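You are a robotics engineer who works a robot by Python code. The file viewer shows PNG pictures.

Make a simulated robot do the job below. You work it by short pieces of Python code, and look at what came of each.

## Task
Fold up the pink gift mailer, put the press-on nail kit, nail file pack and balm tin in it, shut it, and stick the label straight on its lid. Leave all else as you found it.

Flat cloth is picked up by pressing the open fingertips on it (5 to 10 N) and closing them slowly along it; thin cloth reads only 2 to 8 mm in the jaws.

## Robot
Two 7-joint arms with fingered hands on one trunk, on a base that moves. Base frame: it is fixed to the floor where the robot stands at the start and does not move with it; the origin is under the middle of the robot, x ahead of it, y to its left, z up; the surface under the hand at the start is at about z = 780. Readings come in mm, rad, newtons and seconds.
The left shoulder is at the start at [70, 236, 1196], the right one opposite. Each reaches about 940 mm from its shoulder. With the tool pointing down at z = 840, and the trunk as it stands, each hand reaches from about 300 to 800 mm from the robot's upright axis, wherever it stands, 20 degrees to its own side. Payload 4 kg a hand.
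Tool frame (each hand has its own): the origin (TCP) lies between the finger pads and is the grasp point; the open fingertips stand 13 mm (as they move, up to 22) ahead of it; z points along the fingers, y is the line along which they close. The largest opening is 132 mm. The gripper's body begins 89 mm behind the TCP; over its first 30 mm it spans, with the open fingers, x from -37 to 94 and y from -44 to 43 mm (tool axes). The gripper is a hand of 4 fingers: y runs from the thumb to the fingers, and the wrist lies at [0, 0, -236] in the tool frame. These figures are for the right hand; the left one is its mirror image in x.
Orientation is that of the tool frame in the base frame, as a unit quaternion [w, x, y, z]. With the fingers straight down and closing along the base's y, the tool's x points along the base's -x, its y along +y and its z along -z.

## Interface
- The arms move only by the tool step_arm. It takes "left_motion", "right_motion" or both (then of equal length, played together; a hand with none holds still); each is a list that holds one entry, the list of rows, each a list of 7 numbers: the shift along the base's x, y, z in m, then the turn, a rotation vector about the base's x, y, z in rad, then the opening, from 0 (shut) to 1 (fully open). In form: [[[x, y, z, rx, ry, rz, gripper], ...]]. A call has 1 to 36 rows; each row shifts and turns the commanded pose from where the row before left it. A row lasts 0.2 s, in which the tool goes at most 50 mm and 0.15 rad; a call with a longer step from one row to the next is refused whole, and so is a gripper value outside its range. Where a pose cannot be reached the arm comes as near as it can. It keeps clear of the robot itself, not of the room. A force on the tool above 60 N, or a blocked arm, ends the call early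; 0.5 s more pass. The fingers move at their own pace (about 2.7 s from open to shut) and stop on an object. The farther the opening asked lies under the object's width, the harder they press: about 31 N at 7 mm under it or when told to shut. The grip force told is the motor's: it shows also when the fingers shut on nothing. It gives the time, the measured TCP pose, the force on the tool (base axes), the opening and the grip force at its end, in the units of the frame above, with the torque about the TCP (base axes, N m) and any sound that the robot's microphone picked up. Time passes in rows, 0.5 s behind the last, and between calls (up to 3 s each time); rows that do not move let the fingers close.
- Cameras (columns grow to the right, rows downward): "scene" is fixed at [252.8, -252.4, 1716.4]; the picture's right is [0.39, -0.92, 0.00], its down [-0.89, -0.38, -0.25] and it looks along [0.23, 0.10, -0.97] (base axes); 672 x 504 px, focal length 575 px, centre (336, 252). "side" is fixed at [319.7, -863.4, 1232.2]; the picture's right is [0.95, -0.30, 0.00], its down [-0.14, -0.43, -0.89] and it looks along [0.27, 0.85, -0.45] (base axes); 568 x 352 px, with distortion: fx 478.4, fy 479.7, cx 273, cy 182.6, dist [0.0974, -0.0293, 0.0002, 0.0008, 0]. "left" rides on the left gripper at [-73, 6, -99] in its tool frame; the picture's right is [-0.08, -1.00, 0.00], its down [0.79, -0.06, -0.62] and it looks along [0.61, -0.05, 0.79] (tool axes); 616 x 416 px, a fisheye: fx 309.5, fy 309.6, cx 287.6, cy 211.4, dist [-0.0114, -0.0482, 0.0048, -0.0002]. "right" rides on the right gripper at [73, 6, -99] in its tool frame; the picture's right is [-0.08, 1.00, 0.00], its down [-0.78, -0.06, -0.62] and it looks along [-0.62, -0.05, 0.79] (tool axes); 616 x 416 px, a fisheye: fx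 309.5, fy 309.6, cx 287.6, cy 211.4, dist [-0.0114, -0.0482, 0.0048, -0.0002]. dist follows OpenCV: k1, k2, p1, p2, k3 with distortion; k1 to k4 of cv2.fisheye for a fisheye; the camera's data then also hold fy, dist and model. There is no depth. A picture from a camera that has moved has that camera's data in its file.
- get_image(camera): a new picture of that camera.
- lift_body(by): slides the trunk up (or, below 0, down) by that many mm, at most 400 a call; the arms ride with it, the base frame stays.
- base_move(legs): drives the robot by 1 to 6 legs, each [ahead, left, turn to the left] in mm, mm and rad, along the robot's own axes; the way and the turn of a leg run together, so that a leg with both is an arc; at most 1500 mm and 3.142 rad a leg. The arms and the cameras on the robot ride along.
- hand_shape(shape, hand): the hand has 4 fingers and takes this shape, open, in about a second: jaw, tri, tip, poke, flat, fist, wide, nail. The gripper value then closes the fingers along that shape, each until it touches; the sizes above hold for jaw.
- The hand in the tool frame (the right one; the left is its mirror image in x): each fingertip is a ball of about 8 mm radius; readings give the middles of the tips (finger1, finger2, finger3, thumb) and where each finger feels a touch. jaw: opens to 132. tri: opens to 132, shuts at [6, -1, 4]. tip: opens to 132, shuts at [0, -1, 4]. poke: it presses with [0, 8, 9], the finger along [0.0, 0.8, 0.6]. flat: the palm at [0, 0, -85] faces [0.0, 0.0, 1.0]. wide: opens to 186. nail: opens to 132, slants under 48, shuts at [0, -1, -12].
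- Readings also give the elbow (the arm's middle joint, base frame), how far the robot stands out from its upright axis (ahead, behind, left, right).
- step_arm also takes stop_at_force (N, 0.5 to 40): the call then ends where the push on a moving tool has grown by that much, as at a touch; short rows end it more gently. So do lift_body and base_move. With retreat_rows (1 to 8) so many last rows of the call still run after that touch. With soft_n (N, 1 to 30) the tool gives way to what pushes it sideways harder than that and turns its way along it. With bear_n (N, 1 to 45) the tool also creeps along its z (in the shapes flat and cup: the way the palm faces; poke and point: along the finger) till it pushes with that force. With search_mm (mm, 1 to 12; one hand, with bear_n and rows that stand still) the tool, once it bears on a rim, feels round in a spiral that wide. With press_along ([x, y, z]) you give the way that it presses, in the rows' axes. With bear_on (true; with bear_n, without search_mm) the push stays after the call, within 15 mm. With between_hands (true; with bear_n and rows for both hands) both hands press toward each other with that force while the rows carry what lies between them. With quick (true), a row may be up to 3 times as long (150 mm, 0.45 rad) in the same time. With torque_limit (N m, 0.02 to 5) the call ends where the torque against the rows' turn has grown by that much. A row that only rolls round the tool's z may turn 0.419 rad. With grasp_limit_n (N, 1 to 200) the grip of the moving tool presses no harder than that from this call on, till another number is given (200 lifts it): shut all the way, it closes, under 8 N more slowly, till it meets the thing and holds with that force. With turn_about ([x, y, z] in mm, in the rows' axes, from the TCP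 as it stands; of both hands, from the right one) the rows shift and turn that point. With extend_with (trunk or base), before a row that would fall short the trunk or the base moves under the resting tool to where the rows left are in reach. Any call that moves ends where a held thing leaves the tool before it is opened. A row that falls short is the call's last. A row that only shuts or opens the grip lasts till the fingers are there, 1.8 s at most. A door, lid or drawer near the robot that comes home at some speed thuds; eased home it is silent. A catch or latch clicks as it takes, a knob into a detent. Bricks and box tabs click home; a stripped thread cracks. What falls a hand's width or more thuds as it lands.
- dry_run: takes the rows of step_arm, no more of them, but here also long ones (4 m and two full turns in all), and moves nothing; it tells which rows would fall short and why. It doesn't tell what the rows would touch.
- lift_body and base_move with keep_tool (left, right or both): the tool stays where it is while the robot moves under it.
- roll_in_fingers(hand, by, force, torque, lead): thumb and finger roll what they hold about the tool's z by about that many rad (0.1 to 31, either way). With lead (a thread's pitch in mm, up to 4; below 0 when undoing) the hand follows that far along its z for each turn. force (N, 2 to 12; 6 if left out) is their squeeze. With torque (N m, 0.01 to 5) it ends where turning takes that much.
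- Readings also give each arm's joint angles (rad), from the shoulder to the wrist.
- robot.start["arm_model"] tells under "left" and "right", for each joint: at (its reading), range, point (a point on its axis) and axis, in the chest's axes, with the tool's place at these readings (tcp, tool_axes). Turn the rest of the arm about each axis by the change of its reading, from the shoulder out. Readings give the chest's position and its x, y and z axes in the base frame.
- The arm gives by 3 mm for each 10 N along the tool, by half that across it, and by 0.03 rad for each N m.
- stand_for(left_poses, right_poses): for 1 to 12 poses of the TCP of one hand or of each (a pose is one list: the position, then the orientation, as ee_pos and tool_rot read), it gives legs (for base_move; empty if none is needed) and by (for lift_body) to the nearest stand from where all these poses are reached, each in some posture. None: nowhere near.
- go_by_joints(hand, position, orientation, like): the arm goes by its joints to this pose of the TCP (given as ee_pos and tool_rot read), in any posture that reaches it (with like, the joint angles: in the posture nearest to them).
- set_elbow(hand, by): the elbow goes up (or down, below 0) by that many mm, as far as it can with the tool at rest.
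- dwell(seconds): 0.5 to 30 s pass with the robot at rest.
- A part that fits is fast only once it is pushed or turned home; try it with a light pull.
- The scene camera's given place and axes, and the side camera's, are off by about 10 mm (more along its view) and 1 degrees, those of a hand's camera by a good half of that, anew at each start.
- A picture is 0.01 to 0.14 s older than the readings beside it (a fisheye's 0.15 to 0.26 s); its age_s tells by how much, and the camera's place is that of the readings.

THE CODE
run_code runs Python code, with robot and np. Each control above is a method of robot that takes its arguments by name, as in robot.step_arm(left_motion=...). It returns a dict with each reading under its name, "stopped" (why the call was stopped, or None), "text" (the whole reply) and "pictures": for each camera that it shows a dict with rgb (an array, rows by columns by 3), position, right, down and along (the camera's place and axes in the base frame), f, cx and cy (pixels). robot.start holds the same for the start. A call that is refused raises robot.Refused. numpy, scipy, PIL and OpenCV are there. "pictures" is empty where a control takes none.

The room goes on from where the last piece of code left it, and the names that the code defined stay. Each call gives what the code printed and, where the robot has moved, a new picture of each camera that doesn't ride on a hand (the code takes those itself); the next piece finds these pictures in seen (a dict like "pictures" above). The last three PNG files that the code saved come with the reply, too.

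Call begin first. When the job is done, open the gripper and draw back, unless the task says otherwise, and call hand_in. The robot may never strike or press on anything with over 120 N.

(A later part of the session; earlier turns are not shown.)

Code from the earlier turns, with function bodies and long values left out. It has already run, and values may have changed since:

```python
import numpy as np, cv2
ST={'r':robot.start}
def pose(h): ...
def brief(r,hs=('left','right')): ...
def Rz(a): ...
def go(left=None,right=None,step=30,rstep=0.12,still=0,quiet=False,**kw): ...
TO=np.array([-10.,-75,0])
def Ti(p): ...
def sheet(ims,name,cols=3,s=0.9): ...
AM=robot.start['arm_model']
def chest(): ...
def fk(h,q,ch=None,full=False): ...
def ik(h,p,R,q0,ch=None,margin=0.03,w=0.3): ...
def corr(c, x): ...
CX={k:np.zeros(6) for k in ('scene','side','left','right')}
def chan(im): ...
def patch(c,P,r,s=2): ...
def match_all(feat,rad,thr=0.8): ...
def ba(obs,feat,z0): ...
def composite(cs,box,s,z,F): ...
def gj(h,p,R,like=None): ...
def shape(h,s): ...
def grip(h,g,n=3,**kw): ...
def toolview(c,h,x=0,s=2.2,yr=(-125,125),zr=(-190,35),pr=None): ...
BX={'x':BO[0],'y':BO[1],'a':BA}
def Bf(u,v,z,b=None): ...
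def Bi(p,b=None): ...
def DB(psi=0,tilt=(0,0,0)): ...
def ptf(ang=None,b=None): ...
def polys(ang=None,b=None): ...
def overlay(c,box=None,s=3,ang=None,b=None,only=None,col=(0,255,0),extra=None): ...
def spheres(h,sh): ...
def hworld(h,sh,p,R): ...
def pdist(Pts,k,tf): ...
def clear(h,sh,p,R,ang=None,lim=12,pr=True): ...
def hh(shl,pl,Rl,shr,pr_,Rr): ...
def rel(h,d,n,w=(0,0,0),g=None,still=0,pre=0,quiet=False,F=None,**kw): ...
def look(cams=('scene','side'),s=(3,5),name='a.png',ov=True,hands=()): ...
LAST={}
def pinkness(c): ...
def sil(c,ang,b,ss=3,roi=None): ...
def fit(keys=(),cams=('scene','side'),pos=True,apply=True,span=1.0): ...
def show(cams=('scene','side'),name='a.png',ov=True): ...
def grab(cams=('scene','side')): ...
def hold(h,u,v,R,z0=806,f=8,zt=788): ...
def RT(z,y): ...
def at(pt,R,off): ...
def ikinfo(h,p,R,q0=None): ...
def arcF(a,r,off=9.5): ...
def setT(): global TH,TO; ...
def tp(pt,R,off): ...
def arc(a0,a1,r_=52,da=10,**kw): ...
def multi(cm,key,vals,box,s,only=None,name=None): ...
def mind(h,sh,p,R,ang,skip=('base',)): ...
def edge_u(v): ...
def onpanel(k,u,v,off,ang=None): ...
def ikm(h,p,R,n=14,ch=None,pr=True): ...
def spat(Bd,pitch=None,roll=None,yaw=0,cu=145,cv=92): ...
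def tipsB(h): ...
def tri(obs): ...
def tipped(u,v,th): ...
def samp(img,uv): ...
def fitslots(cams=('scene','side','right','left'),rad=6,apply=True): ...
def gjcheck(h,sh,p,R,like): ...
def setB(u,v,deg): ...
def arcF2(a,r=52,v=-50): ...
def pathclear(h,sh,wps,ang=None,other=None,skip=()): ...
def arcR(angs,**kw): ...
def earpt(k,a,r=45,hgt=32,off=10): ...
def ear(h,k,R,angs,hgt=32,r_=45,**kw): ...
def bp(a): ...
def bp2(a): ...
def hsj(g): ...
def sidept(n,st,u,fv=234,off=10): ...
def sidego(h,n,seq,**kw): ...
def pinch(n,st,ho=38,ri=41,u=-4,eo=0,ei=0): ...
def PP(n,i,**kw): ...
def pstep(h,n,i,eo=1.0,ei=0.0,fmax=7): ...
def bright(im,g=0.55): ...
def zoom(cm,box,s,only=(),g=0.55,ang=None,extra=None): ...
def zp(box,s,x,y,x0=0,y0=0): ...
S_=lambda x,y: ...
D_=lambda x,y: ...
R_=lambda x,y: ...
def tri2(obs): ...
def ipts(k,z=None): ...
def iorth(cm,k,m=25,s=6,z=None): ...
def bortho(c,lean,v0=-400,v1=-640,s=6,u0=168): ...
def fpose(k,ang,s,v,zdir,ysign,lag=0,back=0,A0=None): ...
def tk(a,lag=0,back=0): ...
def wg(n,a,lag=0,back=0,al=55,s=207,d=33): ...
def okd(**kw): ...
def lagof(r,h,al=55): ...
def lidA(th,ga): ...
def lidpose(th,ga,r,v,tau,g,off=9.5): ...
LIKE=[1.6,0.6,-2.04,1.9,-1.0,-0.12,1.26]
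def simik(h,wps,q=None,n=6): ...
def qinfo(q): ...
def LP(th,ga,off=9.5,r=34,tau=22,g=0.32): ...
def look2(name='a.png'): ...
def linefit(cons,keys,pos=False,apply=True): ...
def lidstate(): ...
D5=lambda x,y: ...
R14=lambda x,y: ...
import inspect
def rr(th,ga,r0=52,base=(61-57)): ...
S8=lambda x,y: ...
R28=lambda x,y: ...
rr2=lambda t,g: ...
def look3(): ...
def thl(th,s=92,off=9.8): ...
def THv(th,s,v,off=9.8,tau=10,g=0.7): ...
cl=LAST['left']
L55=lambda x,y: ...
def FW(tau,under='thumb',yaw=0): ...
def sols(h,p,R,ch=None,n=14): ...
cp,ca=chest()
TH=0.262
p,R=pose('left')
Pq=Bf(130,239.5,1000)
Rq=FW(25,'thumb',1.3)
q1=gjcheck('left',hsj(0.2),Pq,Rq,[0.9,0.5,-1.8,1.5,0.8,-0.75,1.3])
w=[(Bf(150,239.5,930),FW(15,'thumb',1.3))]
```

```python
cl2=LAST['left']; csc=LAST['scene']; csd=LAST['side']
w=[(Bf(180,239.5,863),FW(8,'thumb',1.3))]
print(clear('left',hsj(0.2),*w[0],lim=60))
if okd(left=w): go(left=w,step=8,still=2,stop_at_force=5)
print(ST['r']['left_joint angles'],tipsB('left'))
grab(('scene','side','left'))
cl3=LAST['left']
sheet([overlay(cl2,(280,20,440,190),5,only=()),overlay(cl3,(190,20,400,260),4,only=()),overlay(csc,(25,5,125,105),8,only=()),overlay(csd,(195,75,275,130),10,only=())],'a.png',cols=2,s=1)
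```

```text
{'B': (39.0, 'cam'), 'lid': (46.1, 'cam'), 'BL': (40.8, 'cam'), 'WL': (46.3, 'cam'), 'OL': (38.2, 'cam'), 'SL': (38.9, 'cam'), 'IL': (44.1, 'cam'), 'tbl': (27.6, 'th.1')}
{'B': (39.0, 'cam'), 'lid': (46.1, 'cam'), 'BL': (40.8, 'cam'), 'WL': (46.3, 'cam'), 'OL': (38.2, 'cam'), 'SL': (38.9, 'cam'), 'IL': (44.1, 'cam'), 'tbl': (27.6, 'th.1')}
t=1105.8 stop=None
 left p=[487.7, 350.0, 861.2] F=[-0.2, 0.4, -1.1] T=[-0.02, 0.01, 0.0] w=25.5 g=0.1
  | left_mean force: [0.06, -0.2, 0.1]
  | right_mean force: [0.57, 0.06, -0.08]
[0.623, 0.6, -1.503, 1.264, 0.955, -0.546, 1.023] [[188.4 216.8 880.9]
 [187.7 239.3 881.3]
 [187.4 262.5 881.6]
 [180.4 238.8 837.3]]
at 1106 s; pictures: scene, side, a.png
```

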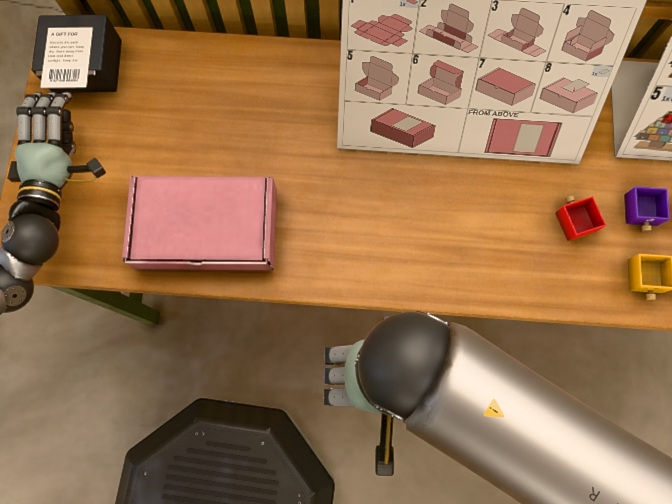

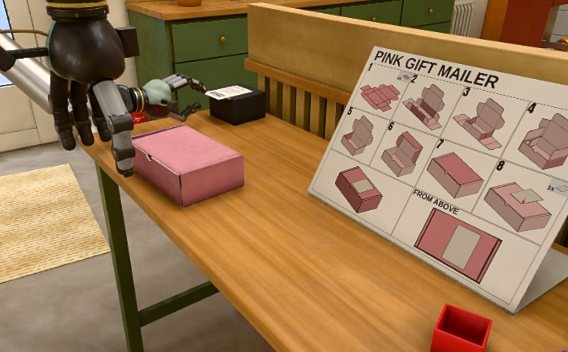

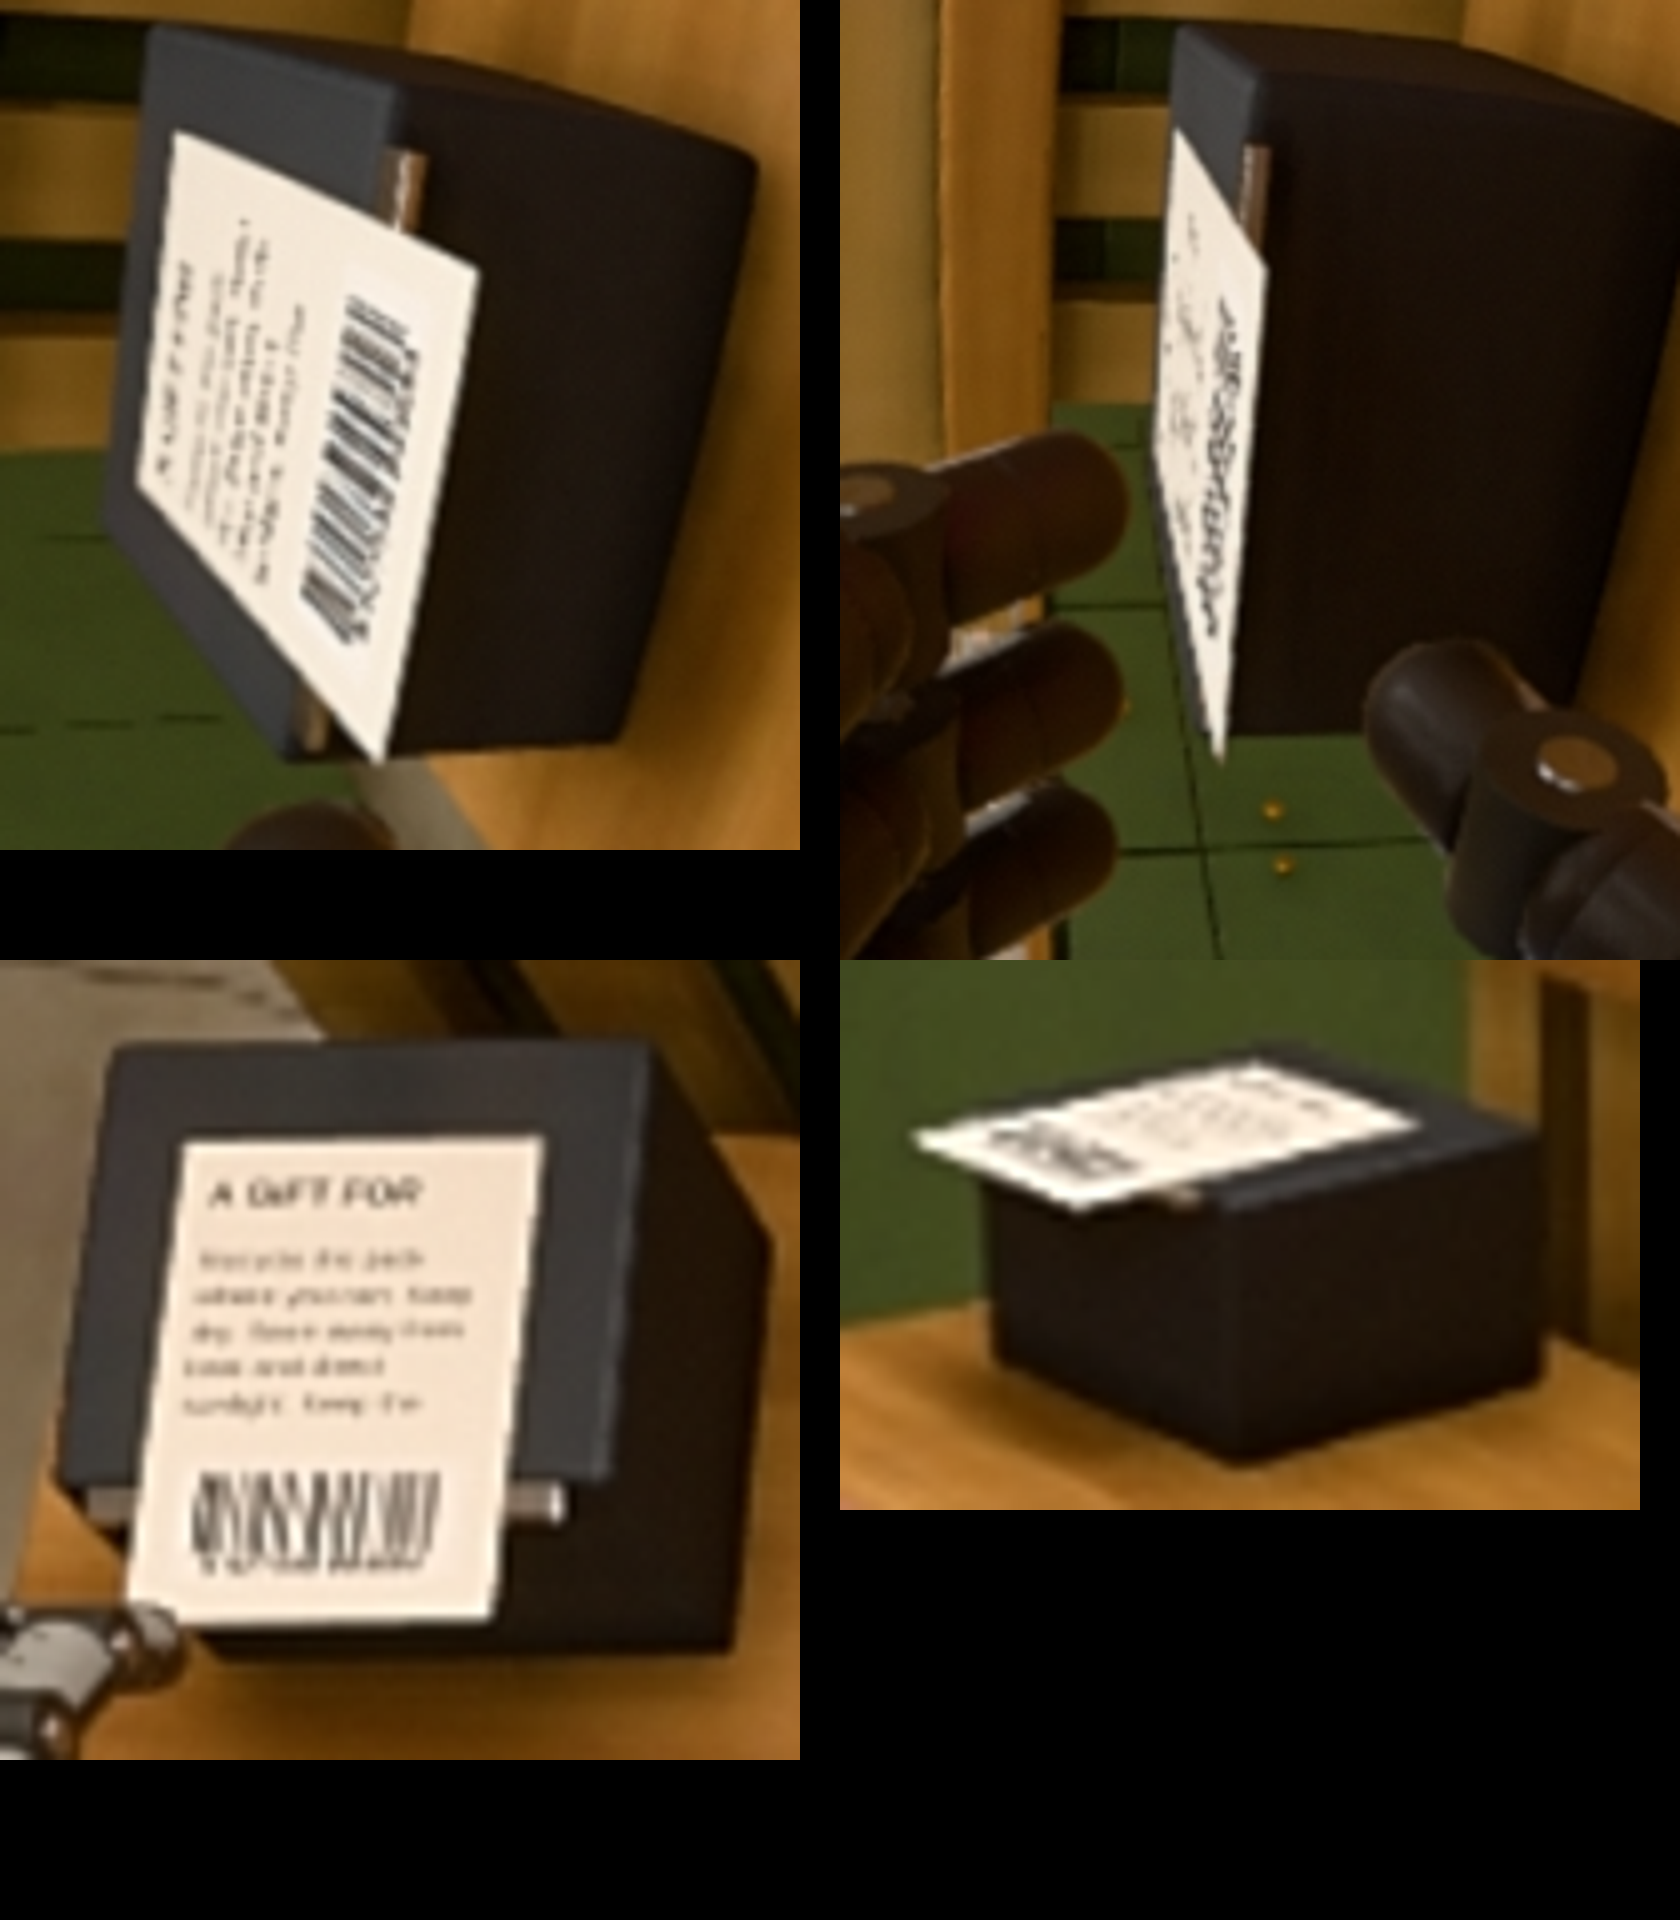

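```python
A2=lambda x,y:zp((280,20),5,x,y); A3=lambda x,y:zp((190,20),4,x,y,840,0); AS=lambda x,y:zp((25,5),8,x,y,0,960); AD=lambda x,y:zp((195,75),10,x,y,840,960)
C={'NR':[(212,297),(480,269),(1268,268),(492,1619),(1080,1213)],
   'NL':[(713,222),(382,766),(1221,765),(123,1626),(908,1136)],
   'FL':[(650,667),(136,486),(1153,455),(183,1142),(1260,1060)],
   'FR':[(269,725),(175,129),(1175,125),(544,1136),(1424,1124)]}
LB={}
for k,v in C.items():
    obs=[(cl,*L55(*v[0])),(cl2,*A2(*v[1])),(cl3,*A3(*v[2])),(csc,*AS(*v[3])),(csd,*AD(*v[4]))]
    x,res=tri2(obs); x3,res3=tri2(obs[:3]); LB[k]=Bi(x); print(k,Bi(x).round(1),res,Bi(x3).round(1),res3)
x,res=tri2([(cl,*L55(152,410)),(cl2,*A2(425,152)),(cl3,*A3(1268,147))]); print('bar',Bi(x).round(1),res)
```

```text
NR [223.6 201.4 853.7] [0.1, 0.8, 2.2, 0.8, 1.9] [221.7 201.4 855.7] [0.2, 0.8, 0.9]
NL [219.4 277.1 855.9] [0.4, 0.6, 0.7, 0.3, 0.5] [219.6 277.2 856.1] [0.1, 0.7, 0.6]
FL [336.  280.8 856. ] [0.5, 0.6, 2.4, 1.0, 1.9] [332.4 279.9 857.7] [0.6, 0.8, 1.4]
FR [337.9 203.9 855.2] [0.4, 0.8, 2.2, 1.0, 1.2] [335.3 204.  856.7] [0.5, 0.9, 1.4]
bar [246.6 190.4 852.7] [0.6, 1.1, 1.5]
at 1106 s; pictures: none, as the robot has not moved
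```

```python
w=[(Bf(200,239.0,857.5),FW(4,'thumb',1.6)),(Bf(226.5,239.6,857.2),FW(4,'thumb',1.6))]
print(clear('left',hsj(0.2),*w[1],lim=40,pr=False))
if okd(left=w): go(left=w,step=5,still=3,stop_at_force=3)
print(ST['r']['left_joint angles'],tipsB('left'),Bi(pose('left')[0]))
def look4(box=(150,60,450,330),s=3):
    grab(('scene','side','left'))
    sheet([zoom('left',box,s,g=0.8),zoom('side',(130,50,290,150),5.6,g=0.8)],'a.png',cols=2,s=1)
look4()
```

```text
{'tbl': (18.6, 'th.1')}
t=1108.8 stop=None
 left p=[532.7, 367.9, 857.2] F=[0.7, -0.2, -0.1] T=[0.0, -0.01, 0.02] w=25.5 g=0.1
  | left_mean force: [0.3, 0.14, 0.03]
  | right_mean force: [0.0, -0.09, 0.11]
[0.667, 0.469, -1.491, 0.969, 0.911, -0.424, 1.141] [[235.3 216.4 877.4]
 [234.6 239.  877.8]
 [234.4 262.1 878.2]
 [230.5 238.7 833.4]] [228.12257121 239.00084067 857.2       ]
Traceback (most recent call last):
  File "code174", line 8, in <module>
    look4()
    ~~~~~^^
  File "code174", line 6, in look4
    grab(('scene','side','left'))
    ~~~~^^^^^^^^^^^^^^^^^^^^^^^^^
  File "code19", line 48, in grab
    for cm in cams: LAST[cm]=C(snap(cm))
                             ~^^^^^^^^^^
TypeError: 'dict' object is not callable
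at 1109 s; pictures: scene, side
```

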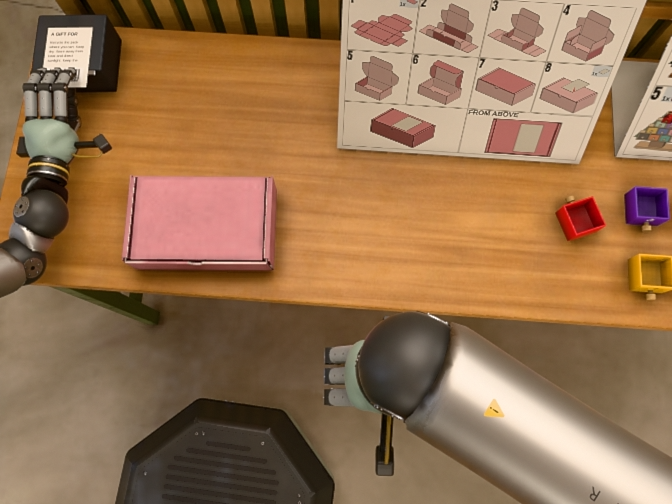

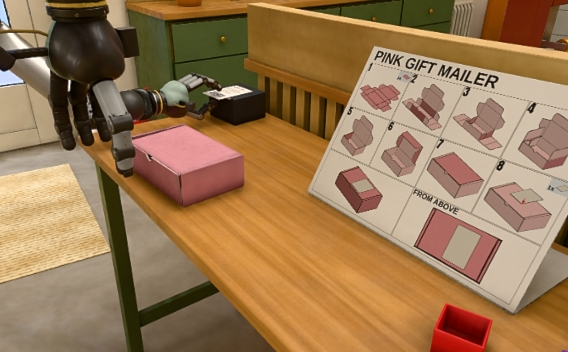

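```python
import linecache,re,ast
found=[]
for k,v in linecache.cache.items():
    if k.startswith('code') and len(v)==4:
        src=''.join(v[2])
        try: tree=ast.parse(src)
        except: continue
        for n in tree.body:
            if isinstance(n,ast.FunctionDef) and n.name=='C': found.append((int(k[4:]),ast.get_source_segment(src,n)))
for f in sorted(found): print(f[0]); print(f[1])
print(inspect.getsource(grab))
# which names did I rebind in this session that older helpers use?
import types
mine={'rr','rr2','seq','wps','S8','R28','cons','cs','cr','look3','thl','THv','w','w2','p','R','b','cl','L55','FW','rng','rg','sols','cp','ca','s','Pq','Rq','q1','cl2','cl3','csc','csd','A2','A3','AS','AD','C','LB','x','res','obs','k','v','fn','z','r','dz','un','nm','x3','res3','f','n','src','tree','found'}
import dis
def gl(co):
    o={i.argval for i in dis.get_instructions(co) if i.opname=='LOAD_GLOBAL'}
    for c in co.co_consts:
        if isinstance(c,types.CodeType): o|=gl(c)
    return o
for nm_,ob in list(globals().items()):
    if isinstance(ob,types.FunctionType) and ob.__code__.co_filename.startswith('code') and int(ob.__code__.co_filename[4:])<150:
        u_=gl(ob.__code__)&mine
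        if u_: print(nm_,ob.__code__.co_filename,u_)
```

```text
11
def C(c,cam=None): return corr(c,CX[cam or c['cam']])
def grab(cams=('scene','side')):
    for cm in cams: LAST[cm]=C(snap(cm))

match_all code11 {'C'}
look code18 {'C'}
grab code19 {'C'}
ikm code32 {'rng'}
at 1109 s; pictures: none, as the robot has not moved
```

```python
def C(c,cam=None): return corr(c,CX[cam or c['cam']])
look4()
```

```text
at 1109 s; pictures: a.png
```

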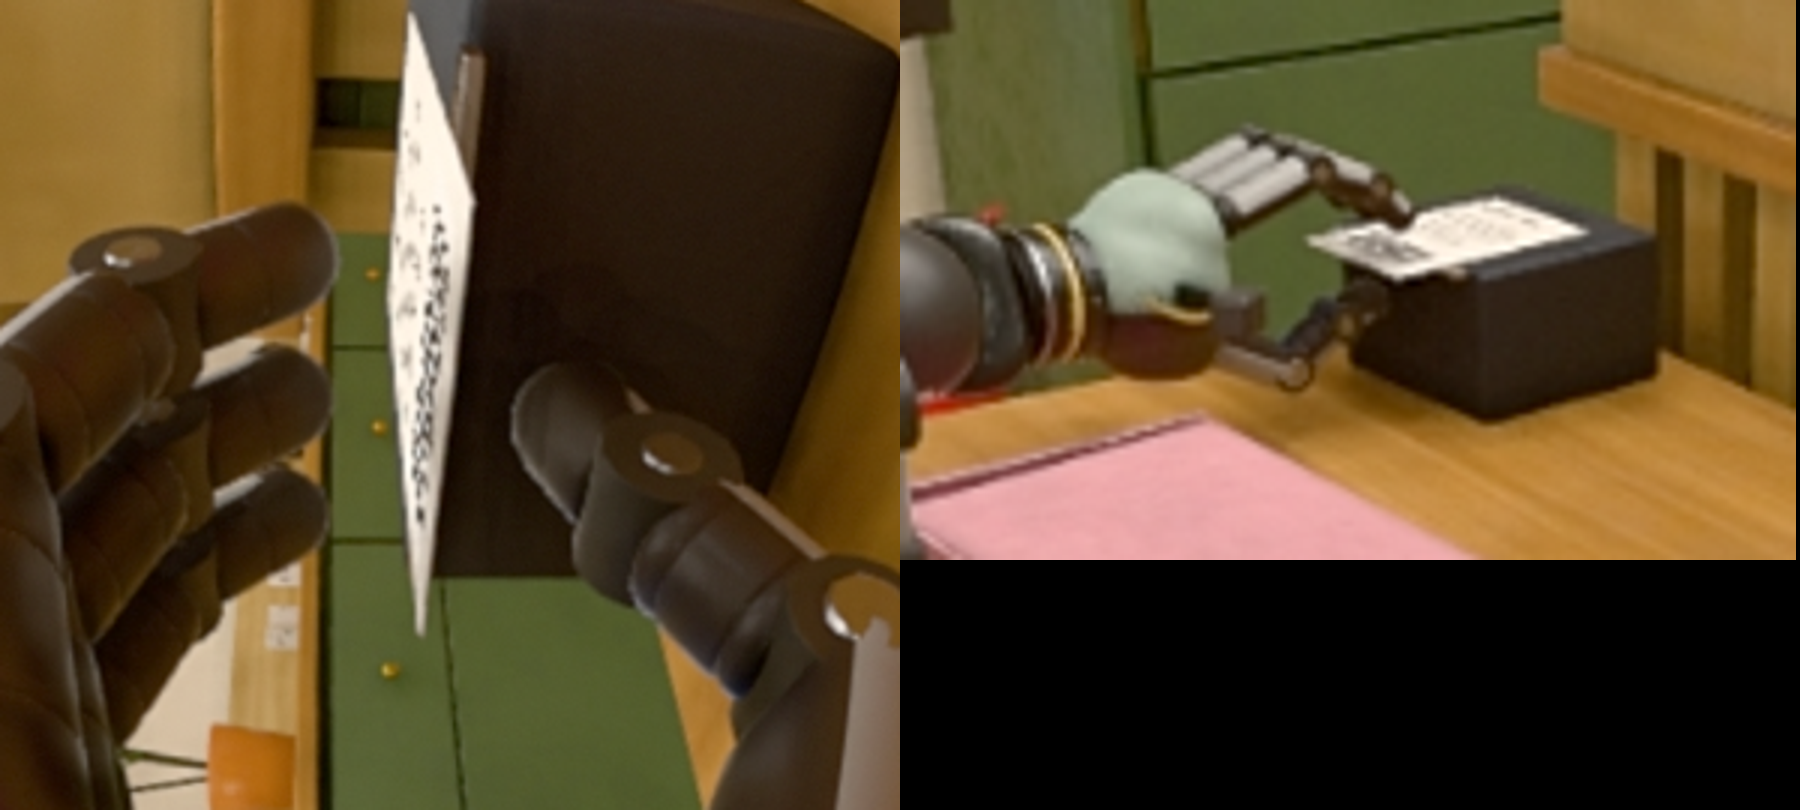

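```python
w=[(Bf(226.5,239.6,855.5),FW(4,'thumb',1.6))]
go(left=w,step=2,still=2,quiet=True)
r=grip('left',0.07,n=3,grasp_limit_n=10); brief(r,('left',)); print(tipsB('left'))
look4()
```

```text
t=1111.3 stop=None
 left p=[530.5, 368.2, 856.3] F=[0.6, 1.3, -0.4] T=[0.01, -0.01, 0.02] w=9.2 g=0.0
  | left_mean force: [-0.01, -0.04, -0.13]
  | right_mean force: [0.13, 0.03, -0.06]
[[234.5 217.7 869.2]
 [232.  239.7 868.9]
 [231.3 263.  868.1]
 [228.3 240.1 841.8]]
at 1111 s; pictures: scene, side, a.png
```

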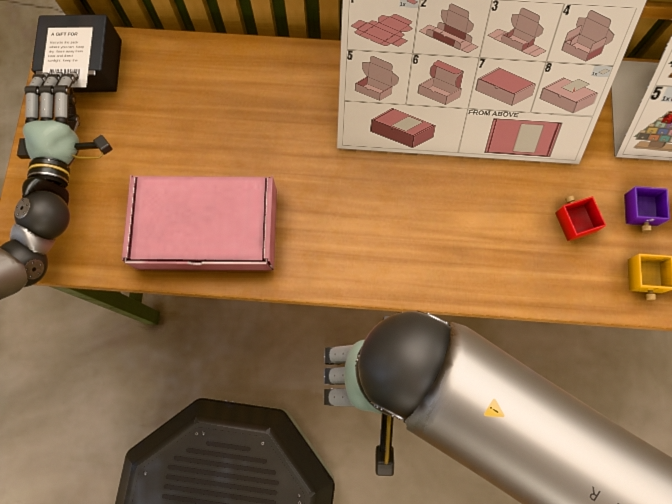

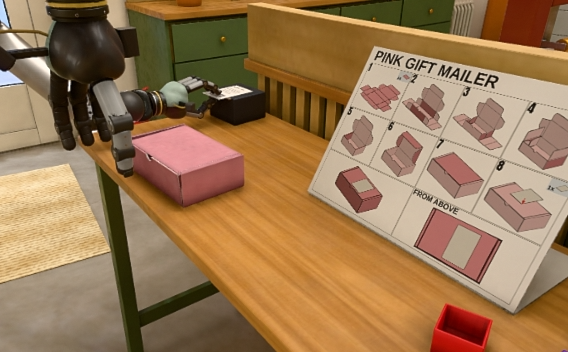

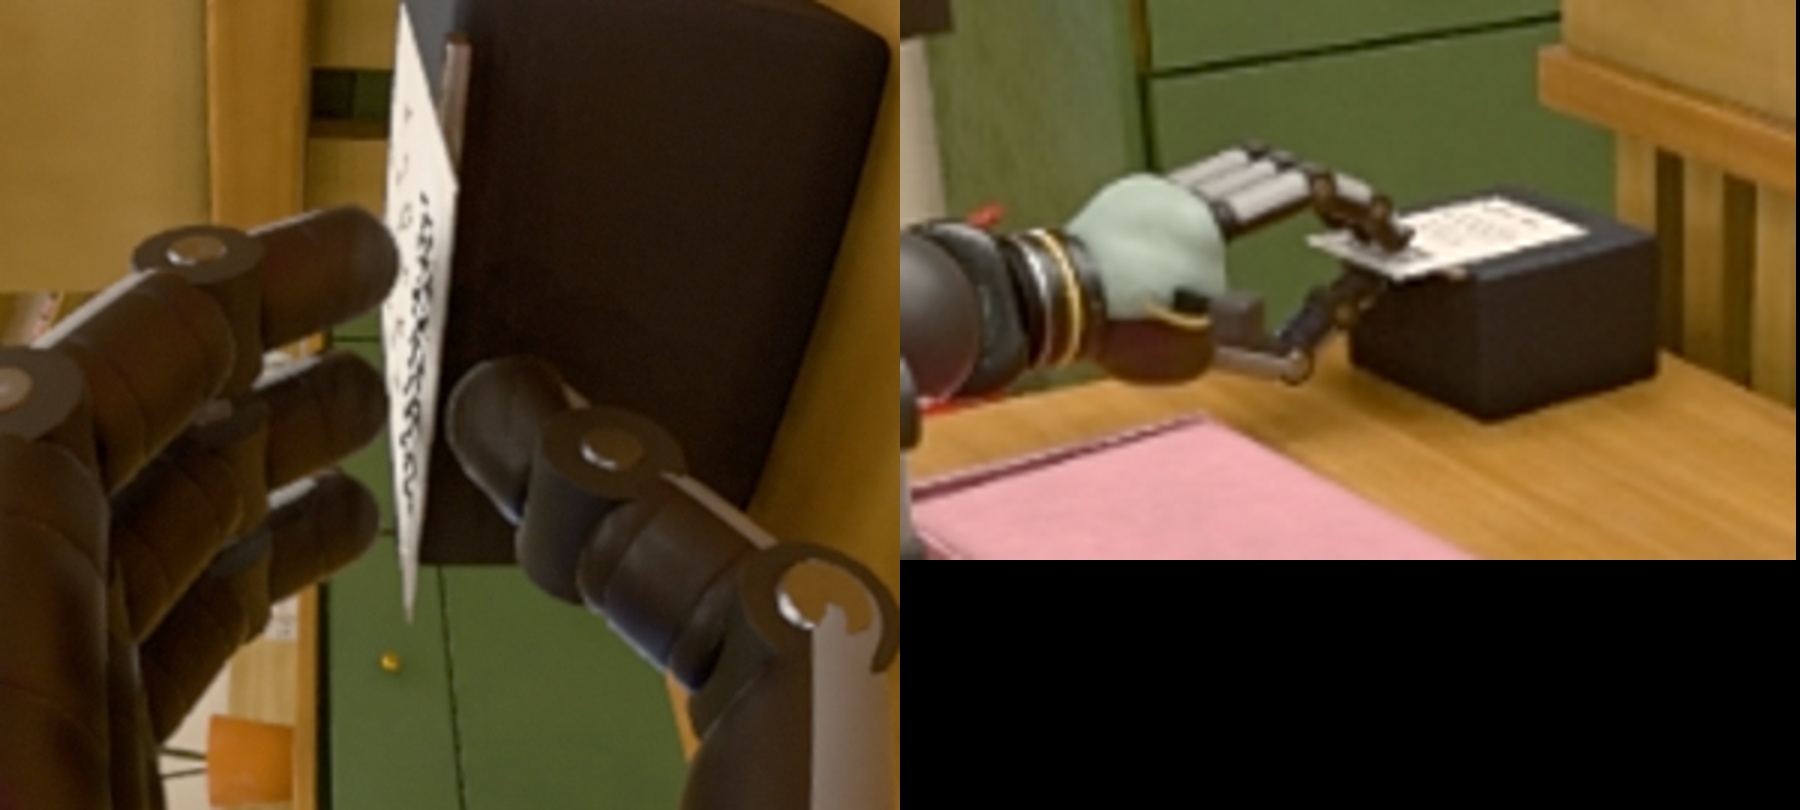

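```python
rel('left',(2.0,0,0),2,still=1,quiet=True)
r=grip('left',0.0,n=5,grasp_limit_n=10); brief(r,('left',)); print(tipsB('left'),r['left_fingertips'])
look4()
```

```text
t=1113.8 stop=None
 left p=[532.9, 367.5, 857.2] F=[-0.1, 0.5, 0.7] T=[0.0, -0.04, -0.02] w=0.0 g=9.8
  | left_mean force: [0.08, -0.06, 0.08]
  | left_touch: [[-23.0, -0.1, 5.4], [0.0, 0.0, 4.8], [22.6, 0.1, 5.0], [0.5, -1.1, 2.1]]
  | right_mean force: [-0.04, 0.13, 0.18]
[[234.4 216.7 862.9]
 [231.9 238.2 863.6]
 [233.1 261.5 863.3]
 [231.2 238.1 848.8]] [[-22.1, 6.1, 5.1], [-0.5, 6.6, 3.3], [22.8, 6.5, 5.3], [-0.6, -8.2, 3.6]]
at 1114 s; pictures: scene, side, a.png
```

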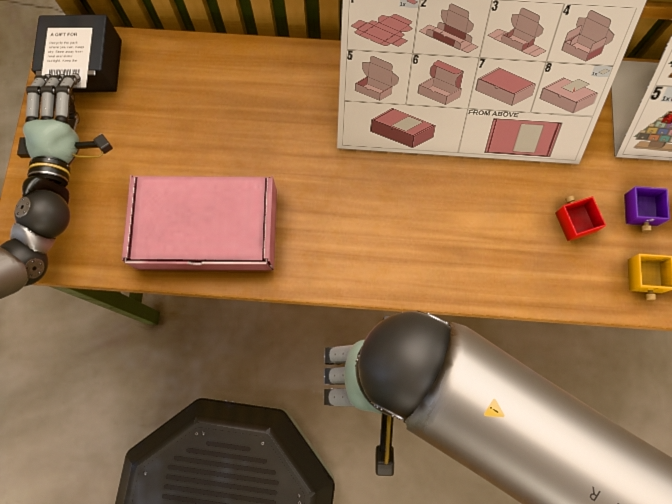

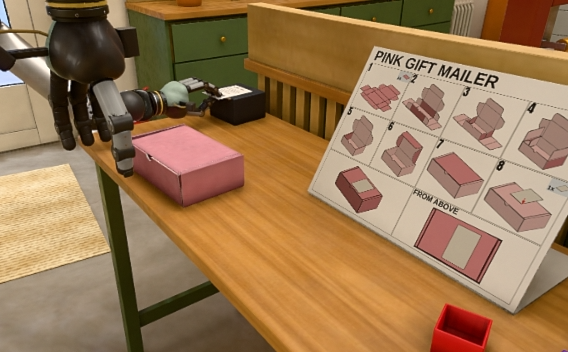

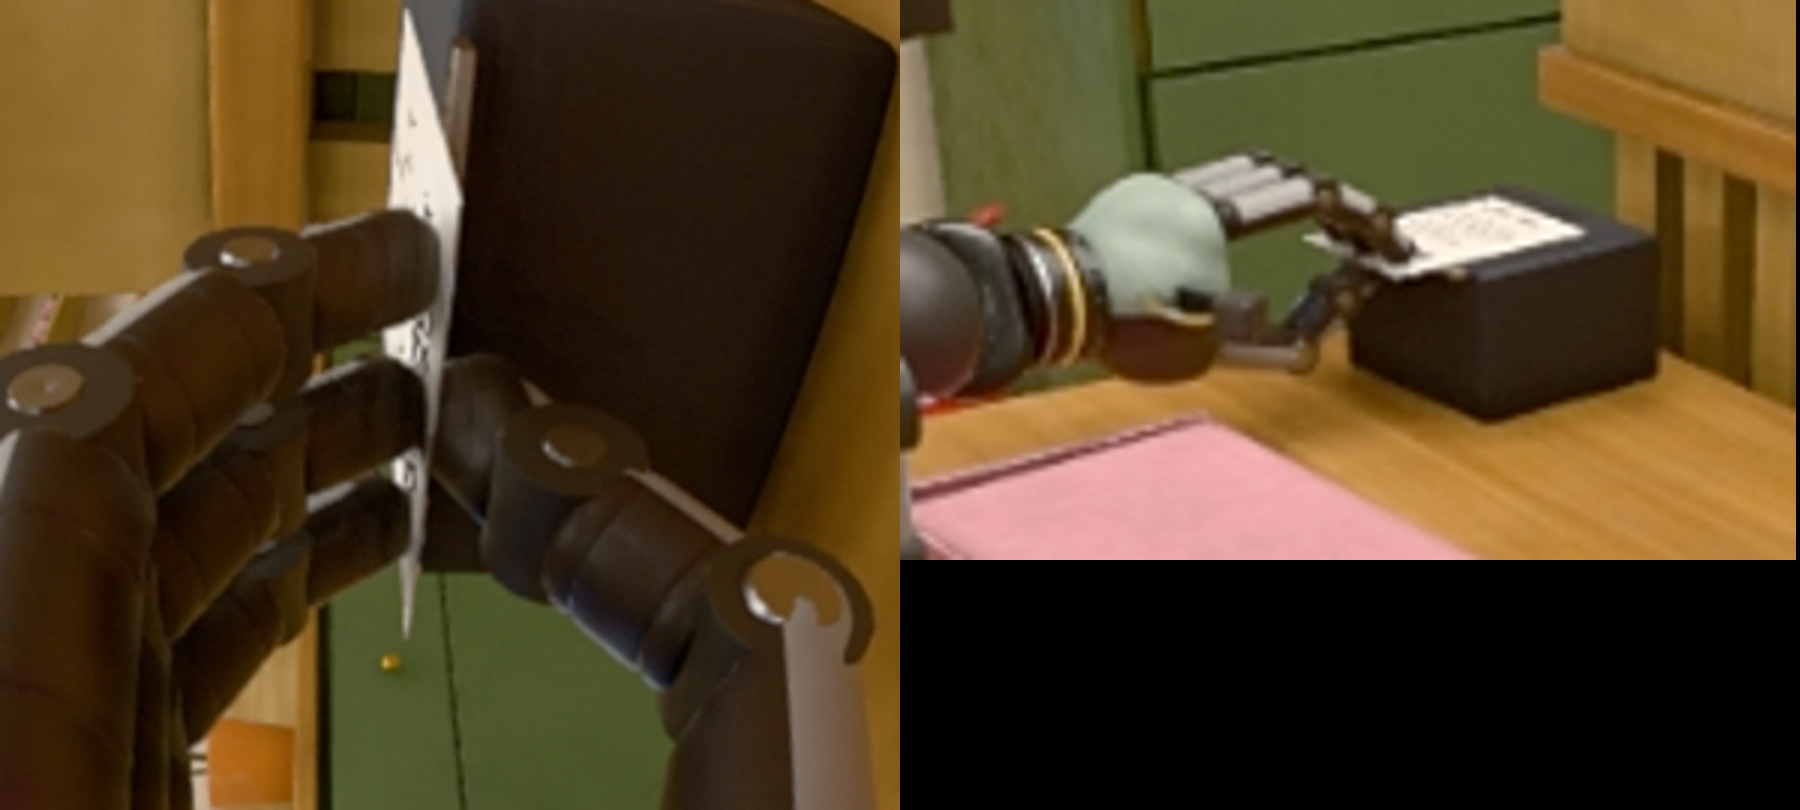

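```python
rel('left',(-2.0,0,10),6,still=3,stop_at_force=3)
look4((150,20,450,290))
```

```text
t=1115.8 stop=None
 left p=[530.5, 368.8, 867.4] F=[0.7, -0.1, 0.4] T=[0.03, -0.01, 0.02] w=0.0 g=9.7
  | left_mean force: [-0.07, -0.03, 0.0]
  | left_touch: [[-23.0, -0.5, 4.9], [-1.0, -0.1, 3.9], [23.4, 0.6, 4.4], [-0.2, -1.4, 3.0]]
  | right_mean force: [0.48, -0.2, -0.02]
   B: [226.4 240.7 867.4]
at 1116 s; pictures: scene, side, a.png
```

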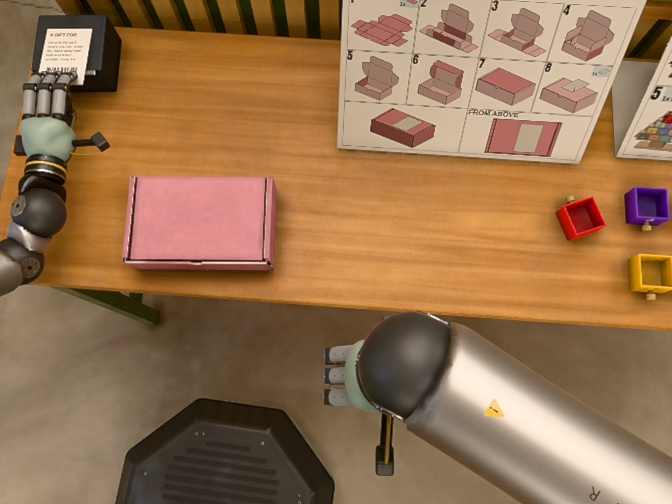

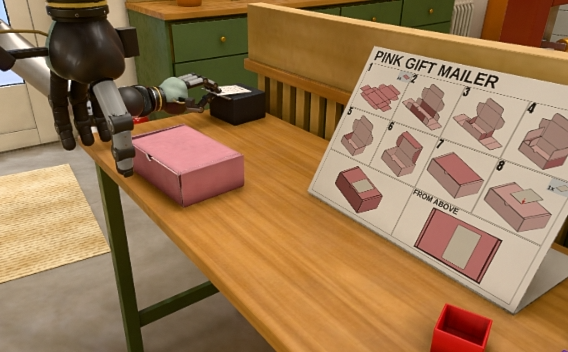

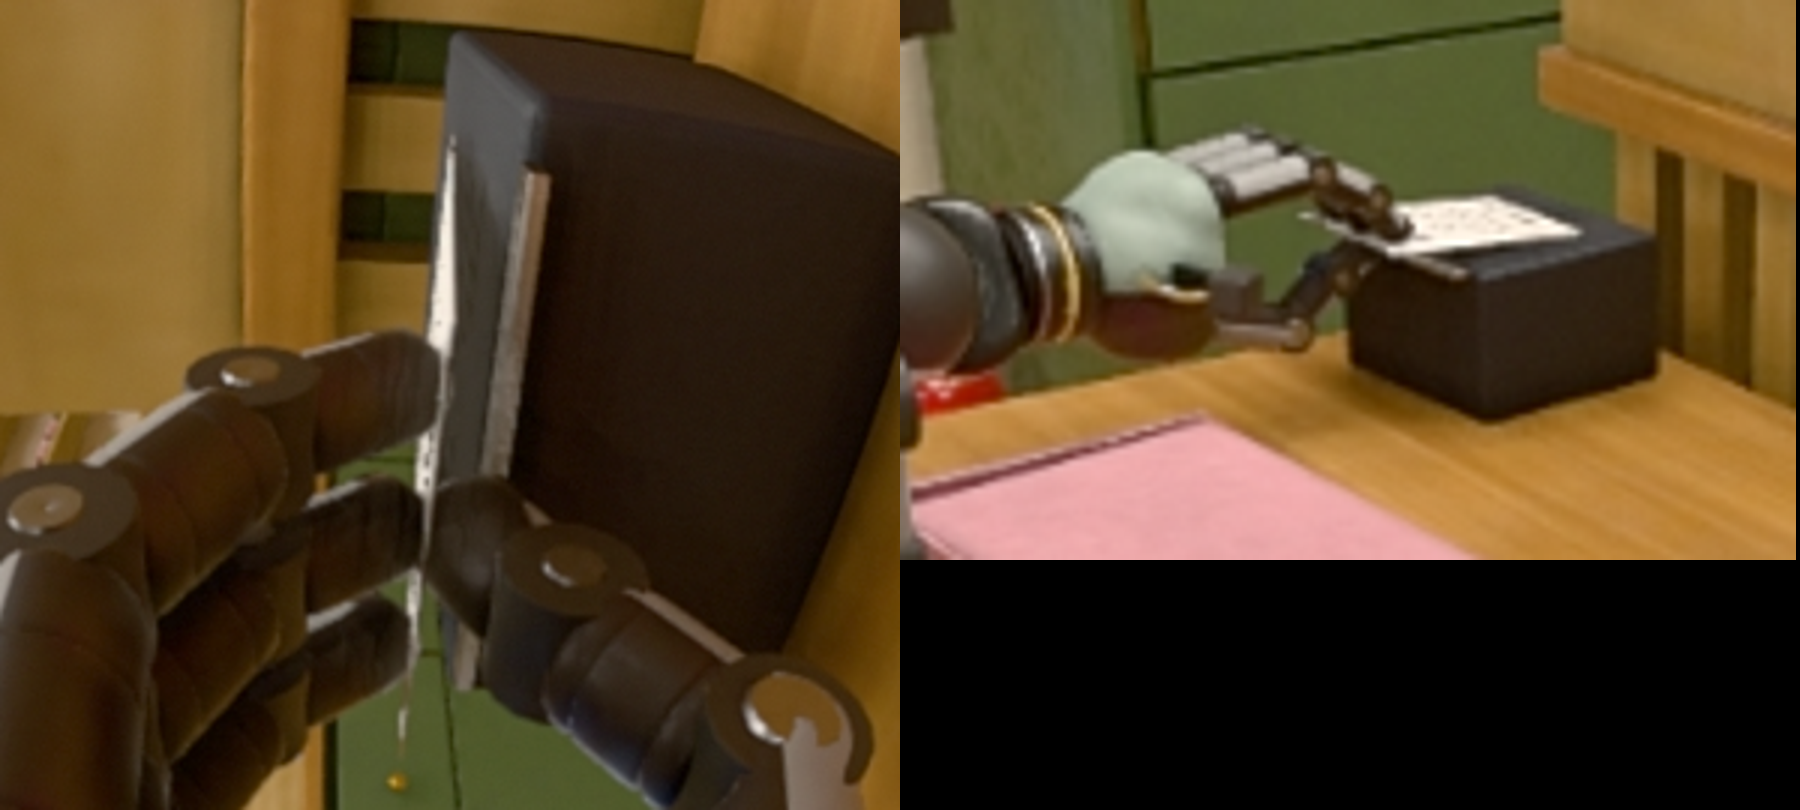

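```python
rel('left',(-5.0,0,25),8,still=3,stop_at_force=3)
look4((150,20,450,290))
```

```text
t=1118.2 stop=None
 left p=[526.3, 367.7, 891.4] F=[0.5, 0.2, 0.1] T=[0.0, -0.02, 0.01] w=0.0 g=9.4
  | left_mean force: [-0.32, -0.05, -0.16]
  | left_touch: [[-22.8, -0.6, 4.4], [0.1, 0.1, 4.0], [23.8, 0.3, 3.2], [0.1, -0.9, 3.9]]
  | right_mean force: [0.13, -0.07, 0.27]
   B: [222.1 241.2 891.4]
at 1118 s; pictures: scene, side, a.png
```

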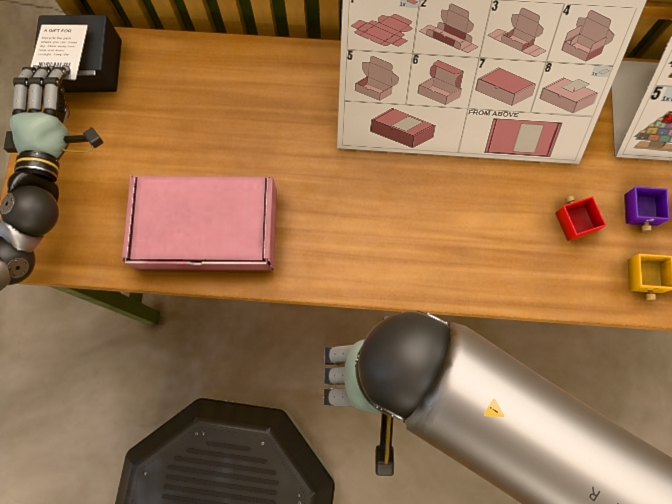

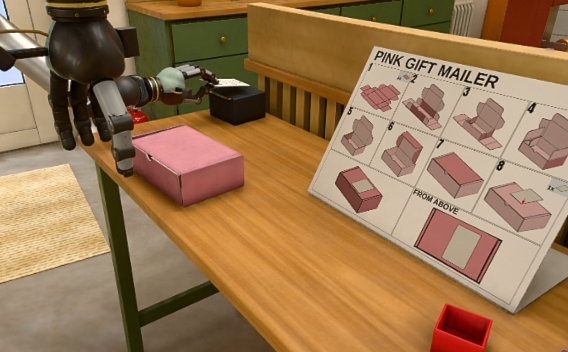

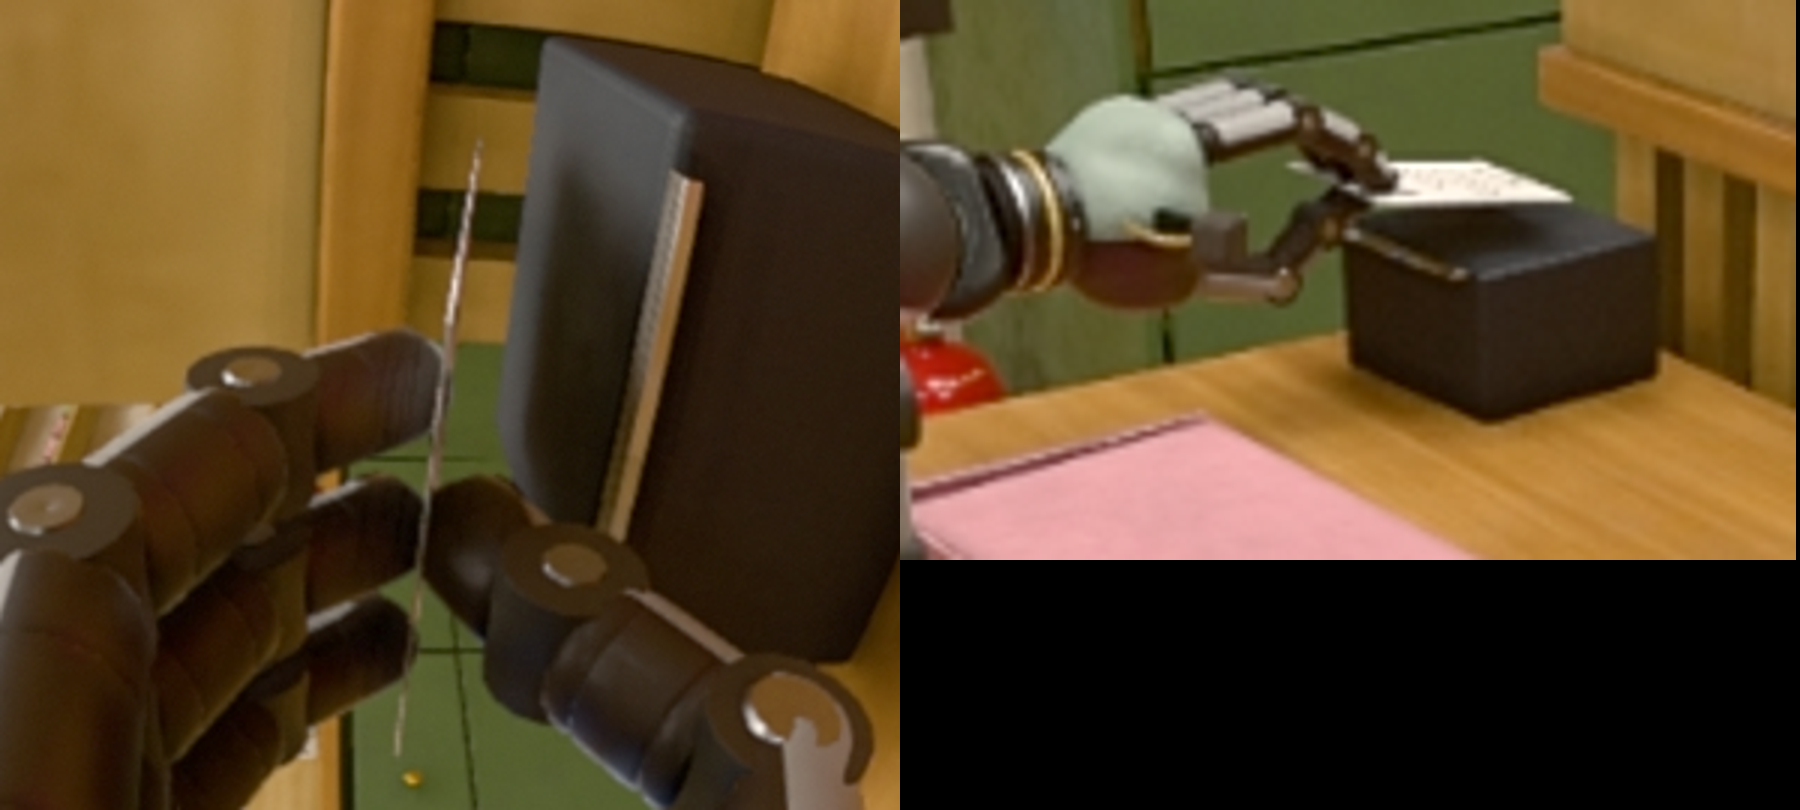

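```python
rel('left',(-40,0,40),8,still=1,quiet=True)
print(ST['r']['left_joint angles'])
cp0,ca0=chest(); rb=np.array(ST['r']['robot x, y, heading']); print(rb,Bi([rb[0],rb[1],0]))
def chest_at(dx,dy,dth,dz):
    Rr=Rz(dth); o=np.array([rb[0],rb[1],0]); o2=o+Rz(rb[2]).apply([dx,dy,0])
    return (o2+Rr.apply(cp0-o)+[0,0,dz], Rr.apply(ca0)),o2
def marg(h,q):
    g_=np.array(AM[h]['range']); return np.minimum(q-g_[:,0],g_[:,1]-q).min()
PL_=(Bf(-40,-20,889),FW(16,'thumb'))
def RPIN(u,v,z,tilt=(25,0),g=0.6,psi=0):
    R=DB(psi,(np.radians(tilt[0]),-np.radians(tilt[1]),0)); return (Bf(u,v,z)-R.apply([0,-10-66*g,4]),R,g)
PR_=RPIN(52,-20,862,(20,10)); print((Rz(-BX['a'])*PR_[1]).as_matrix().round(2))
for dx,dy,dth,dz in [(0,0,0,0),(0,-100,0,0),(-40,-120,0,0),(0,-120,12,0),(20,-180,18,0),(20,-180,18,-60),(40,-240,25,0),(0,-240,25,-60),(-20,-150,10,-40)]:
    ch,o2=chest_at(dx,dy,np.radians(dth),dz)
    ql,el=ik('left',*PL_,np.array([0.9,0.5,-1.7,1.7,0.3,-1.2,1.5]),ch=ch,w=1.0); qr,er=ik('right',*PR_[:2],np.array(LIKE),ch=ch,w=1.0)
    print((dx,dy,dth,dz),Bi(o2)[:2].round(),'L',ql.round(2),round(el,1),round(marg('left',ql),2),Bi(fk('left',ql,ch,True)[2][3]).round(),'R',qr.round(2),round(er,1),round(marg('right',qr),2),Bi(fk('right',qr,ch,True)[2][3]).round())
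print(Bi(LAST['scene']['position']),Bi(LAST['side']['position']))
```

```text
[0.689, 0.682, -1.531, 1.45, 1.045, -0.618, 0.908]
[-127.9    -95.9      0.261] [-558.00770427   55.96535239    0.        ]
[[-0.98 -0.03  0.17]
 [ 0.03  0.94  0.34]
 [-0.17  0.34 -0.92]]
(0, 0, 0, 0) [-558.   56.] L [ 1.26 -0.01 -2.4   1.71  0.28 -1.83  2.16] 0.0 0.16 [-141.  223. 1185.] R [ 1.52  0.22 -1.98  1.32 -0.77  0.09  1.02] 0.0 0.59 [-181. -273. 1285.]
(0, -100, 0, 0) [-570.  -43.] L [ 0.23  0.33 -1.38  1.77  1.44 -0.56  0.12] 0.0 0.03 [-378.  260.  986.] R [ 1.5  -0.05 -1.98  1.08 -0.78  0.14  1.1 ] 0.0 0.35 [-182. -277. 1276.]
(-40, -120, 0, 0) [-612.  -58.] L [ 1.22  0.25 -2.54  1.66  1.44 -1.45  1.13] 40.0 0.03 [-197.  201. 1171.] R [ 1.5  -0.22 -2.13  0.76 -0.71  0.36  1.1 ] 0.0 0.18 [-230. -234. 1273.]
(0, -120, 12, 0) [-573.  -63.] L [ 0.54  0.28 -1.74  1.66  1.44 -0.76  0.32] 0.0 0.03 [-360.  261. 1016.] R [ 1.5   0.23 -1.94  1.3  -0.79  0.01  1.18] 0.0 0.63 [-136. -308. 1278.]
(20, -180, 18, 0) [-560. -125.] L [ 0.64  0.38 -1.88  1.74  1.36 -0.77  0.46] 0.0 0.1 [-367.  258. 1040.] R [ 1.5   0.23 -1.94  1.33 -0.8  -0.05  1.3 ] 0.0 0.62 [-101. -324. 1280.]
(20, -180, 18, -60) [-560. -125.] L [ 0.62  0.4  -1.75  1.92  1.41 -0.81  0.23] 0.0 0.06 [-372.  265.  980.] R [ 1.6   0.27 -1.89  1.41 -0.89 -0.02  1.36] 0.0 0.57 [ -99. -335. 1254.]
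(40, -240, 25, 0) [-548. -187.] L [ 0.73  0.46 -1.94  1.78  1.19 -0.73  0.61] 0.0 0.27 [-398.  250. 1065.] R [ 1.5   0.25 -1.93  1.35 -0.82 -0.11  1.41] 0.0 0.64 [ -66. -335. 1279.]
(0, -240, 25, -60) [-587. -182.] L [ 0.9   0.45 -1.94  1.86  1.12 -0.89  0.66] 0.0 0.34 [-398.  263. 1042.] R [ 1.59  0.27 -1.89  1.28 -0.9   0.01  1.37] 0.0 0.57 [-104. -334. 1252.]
(-20, -150, 10, -40) [-596.  -90.] L [ 0.59  0.39 -1.68  1.81  1.44 -0.82  0.27] 0.0 0.03 [-362.  265.  994.] R [ 1.56  0.08 -1.94  1.13 -0.84  0.13  1.19] 0.0 0.48 [-166. -298. 1260.]
[-275.45178518 -230.03160032 1718.07468963] [-433.57468924 -822.89377793 1227.901134  ]
at 1120 s; pictures: scene, side
```

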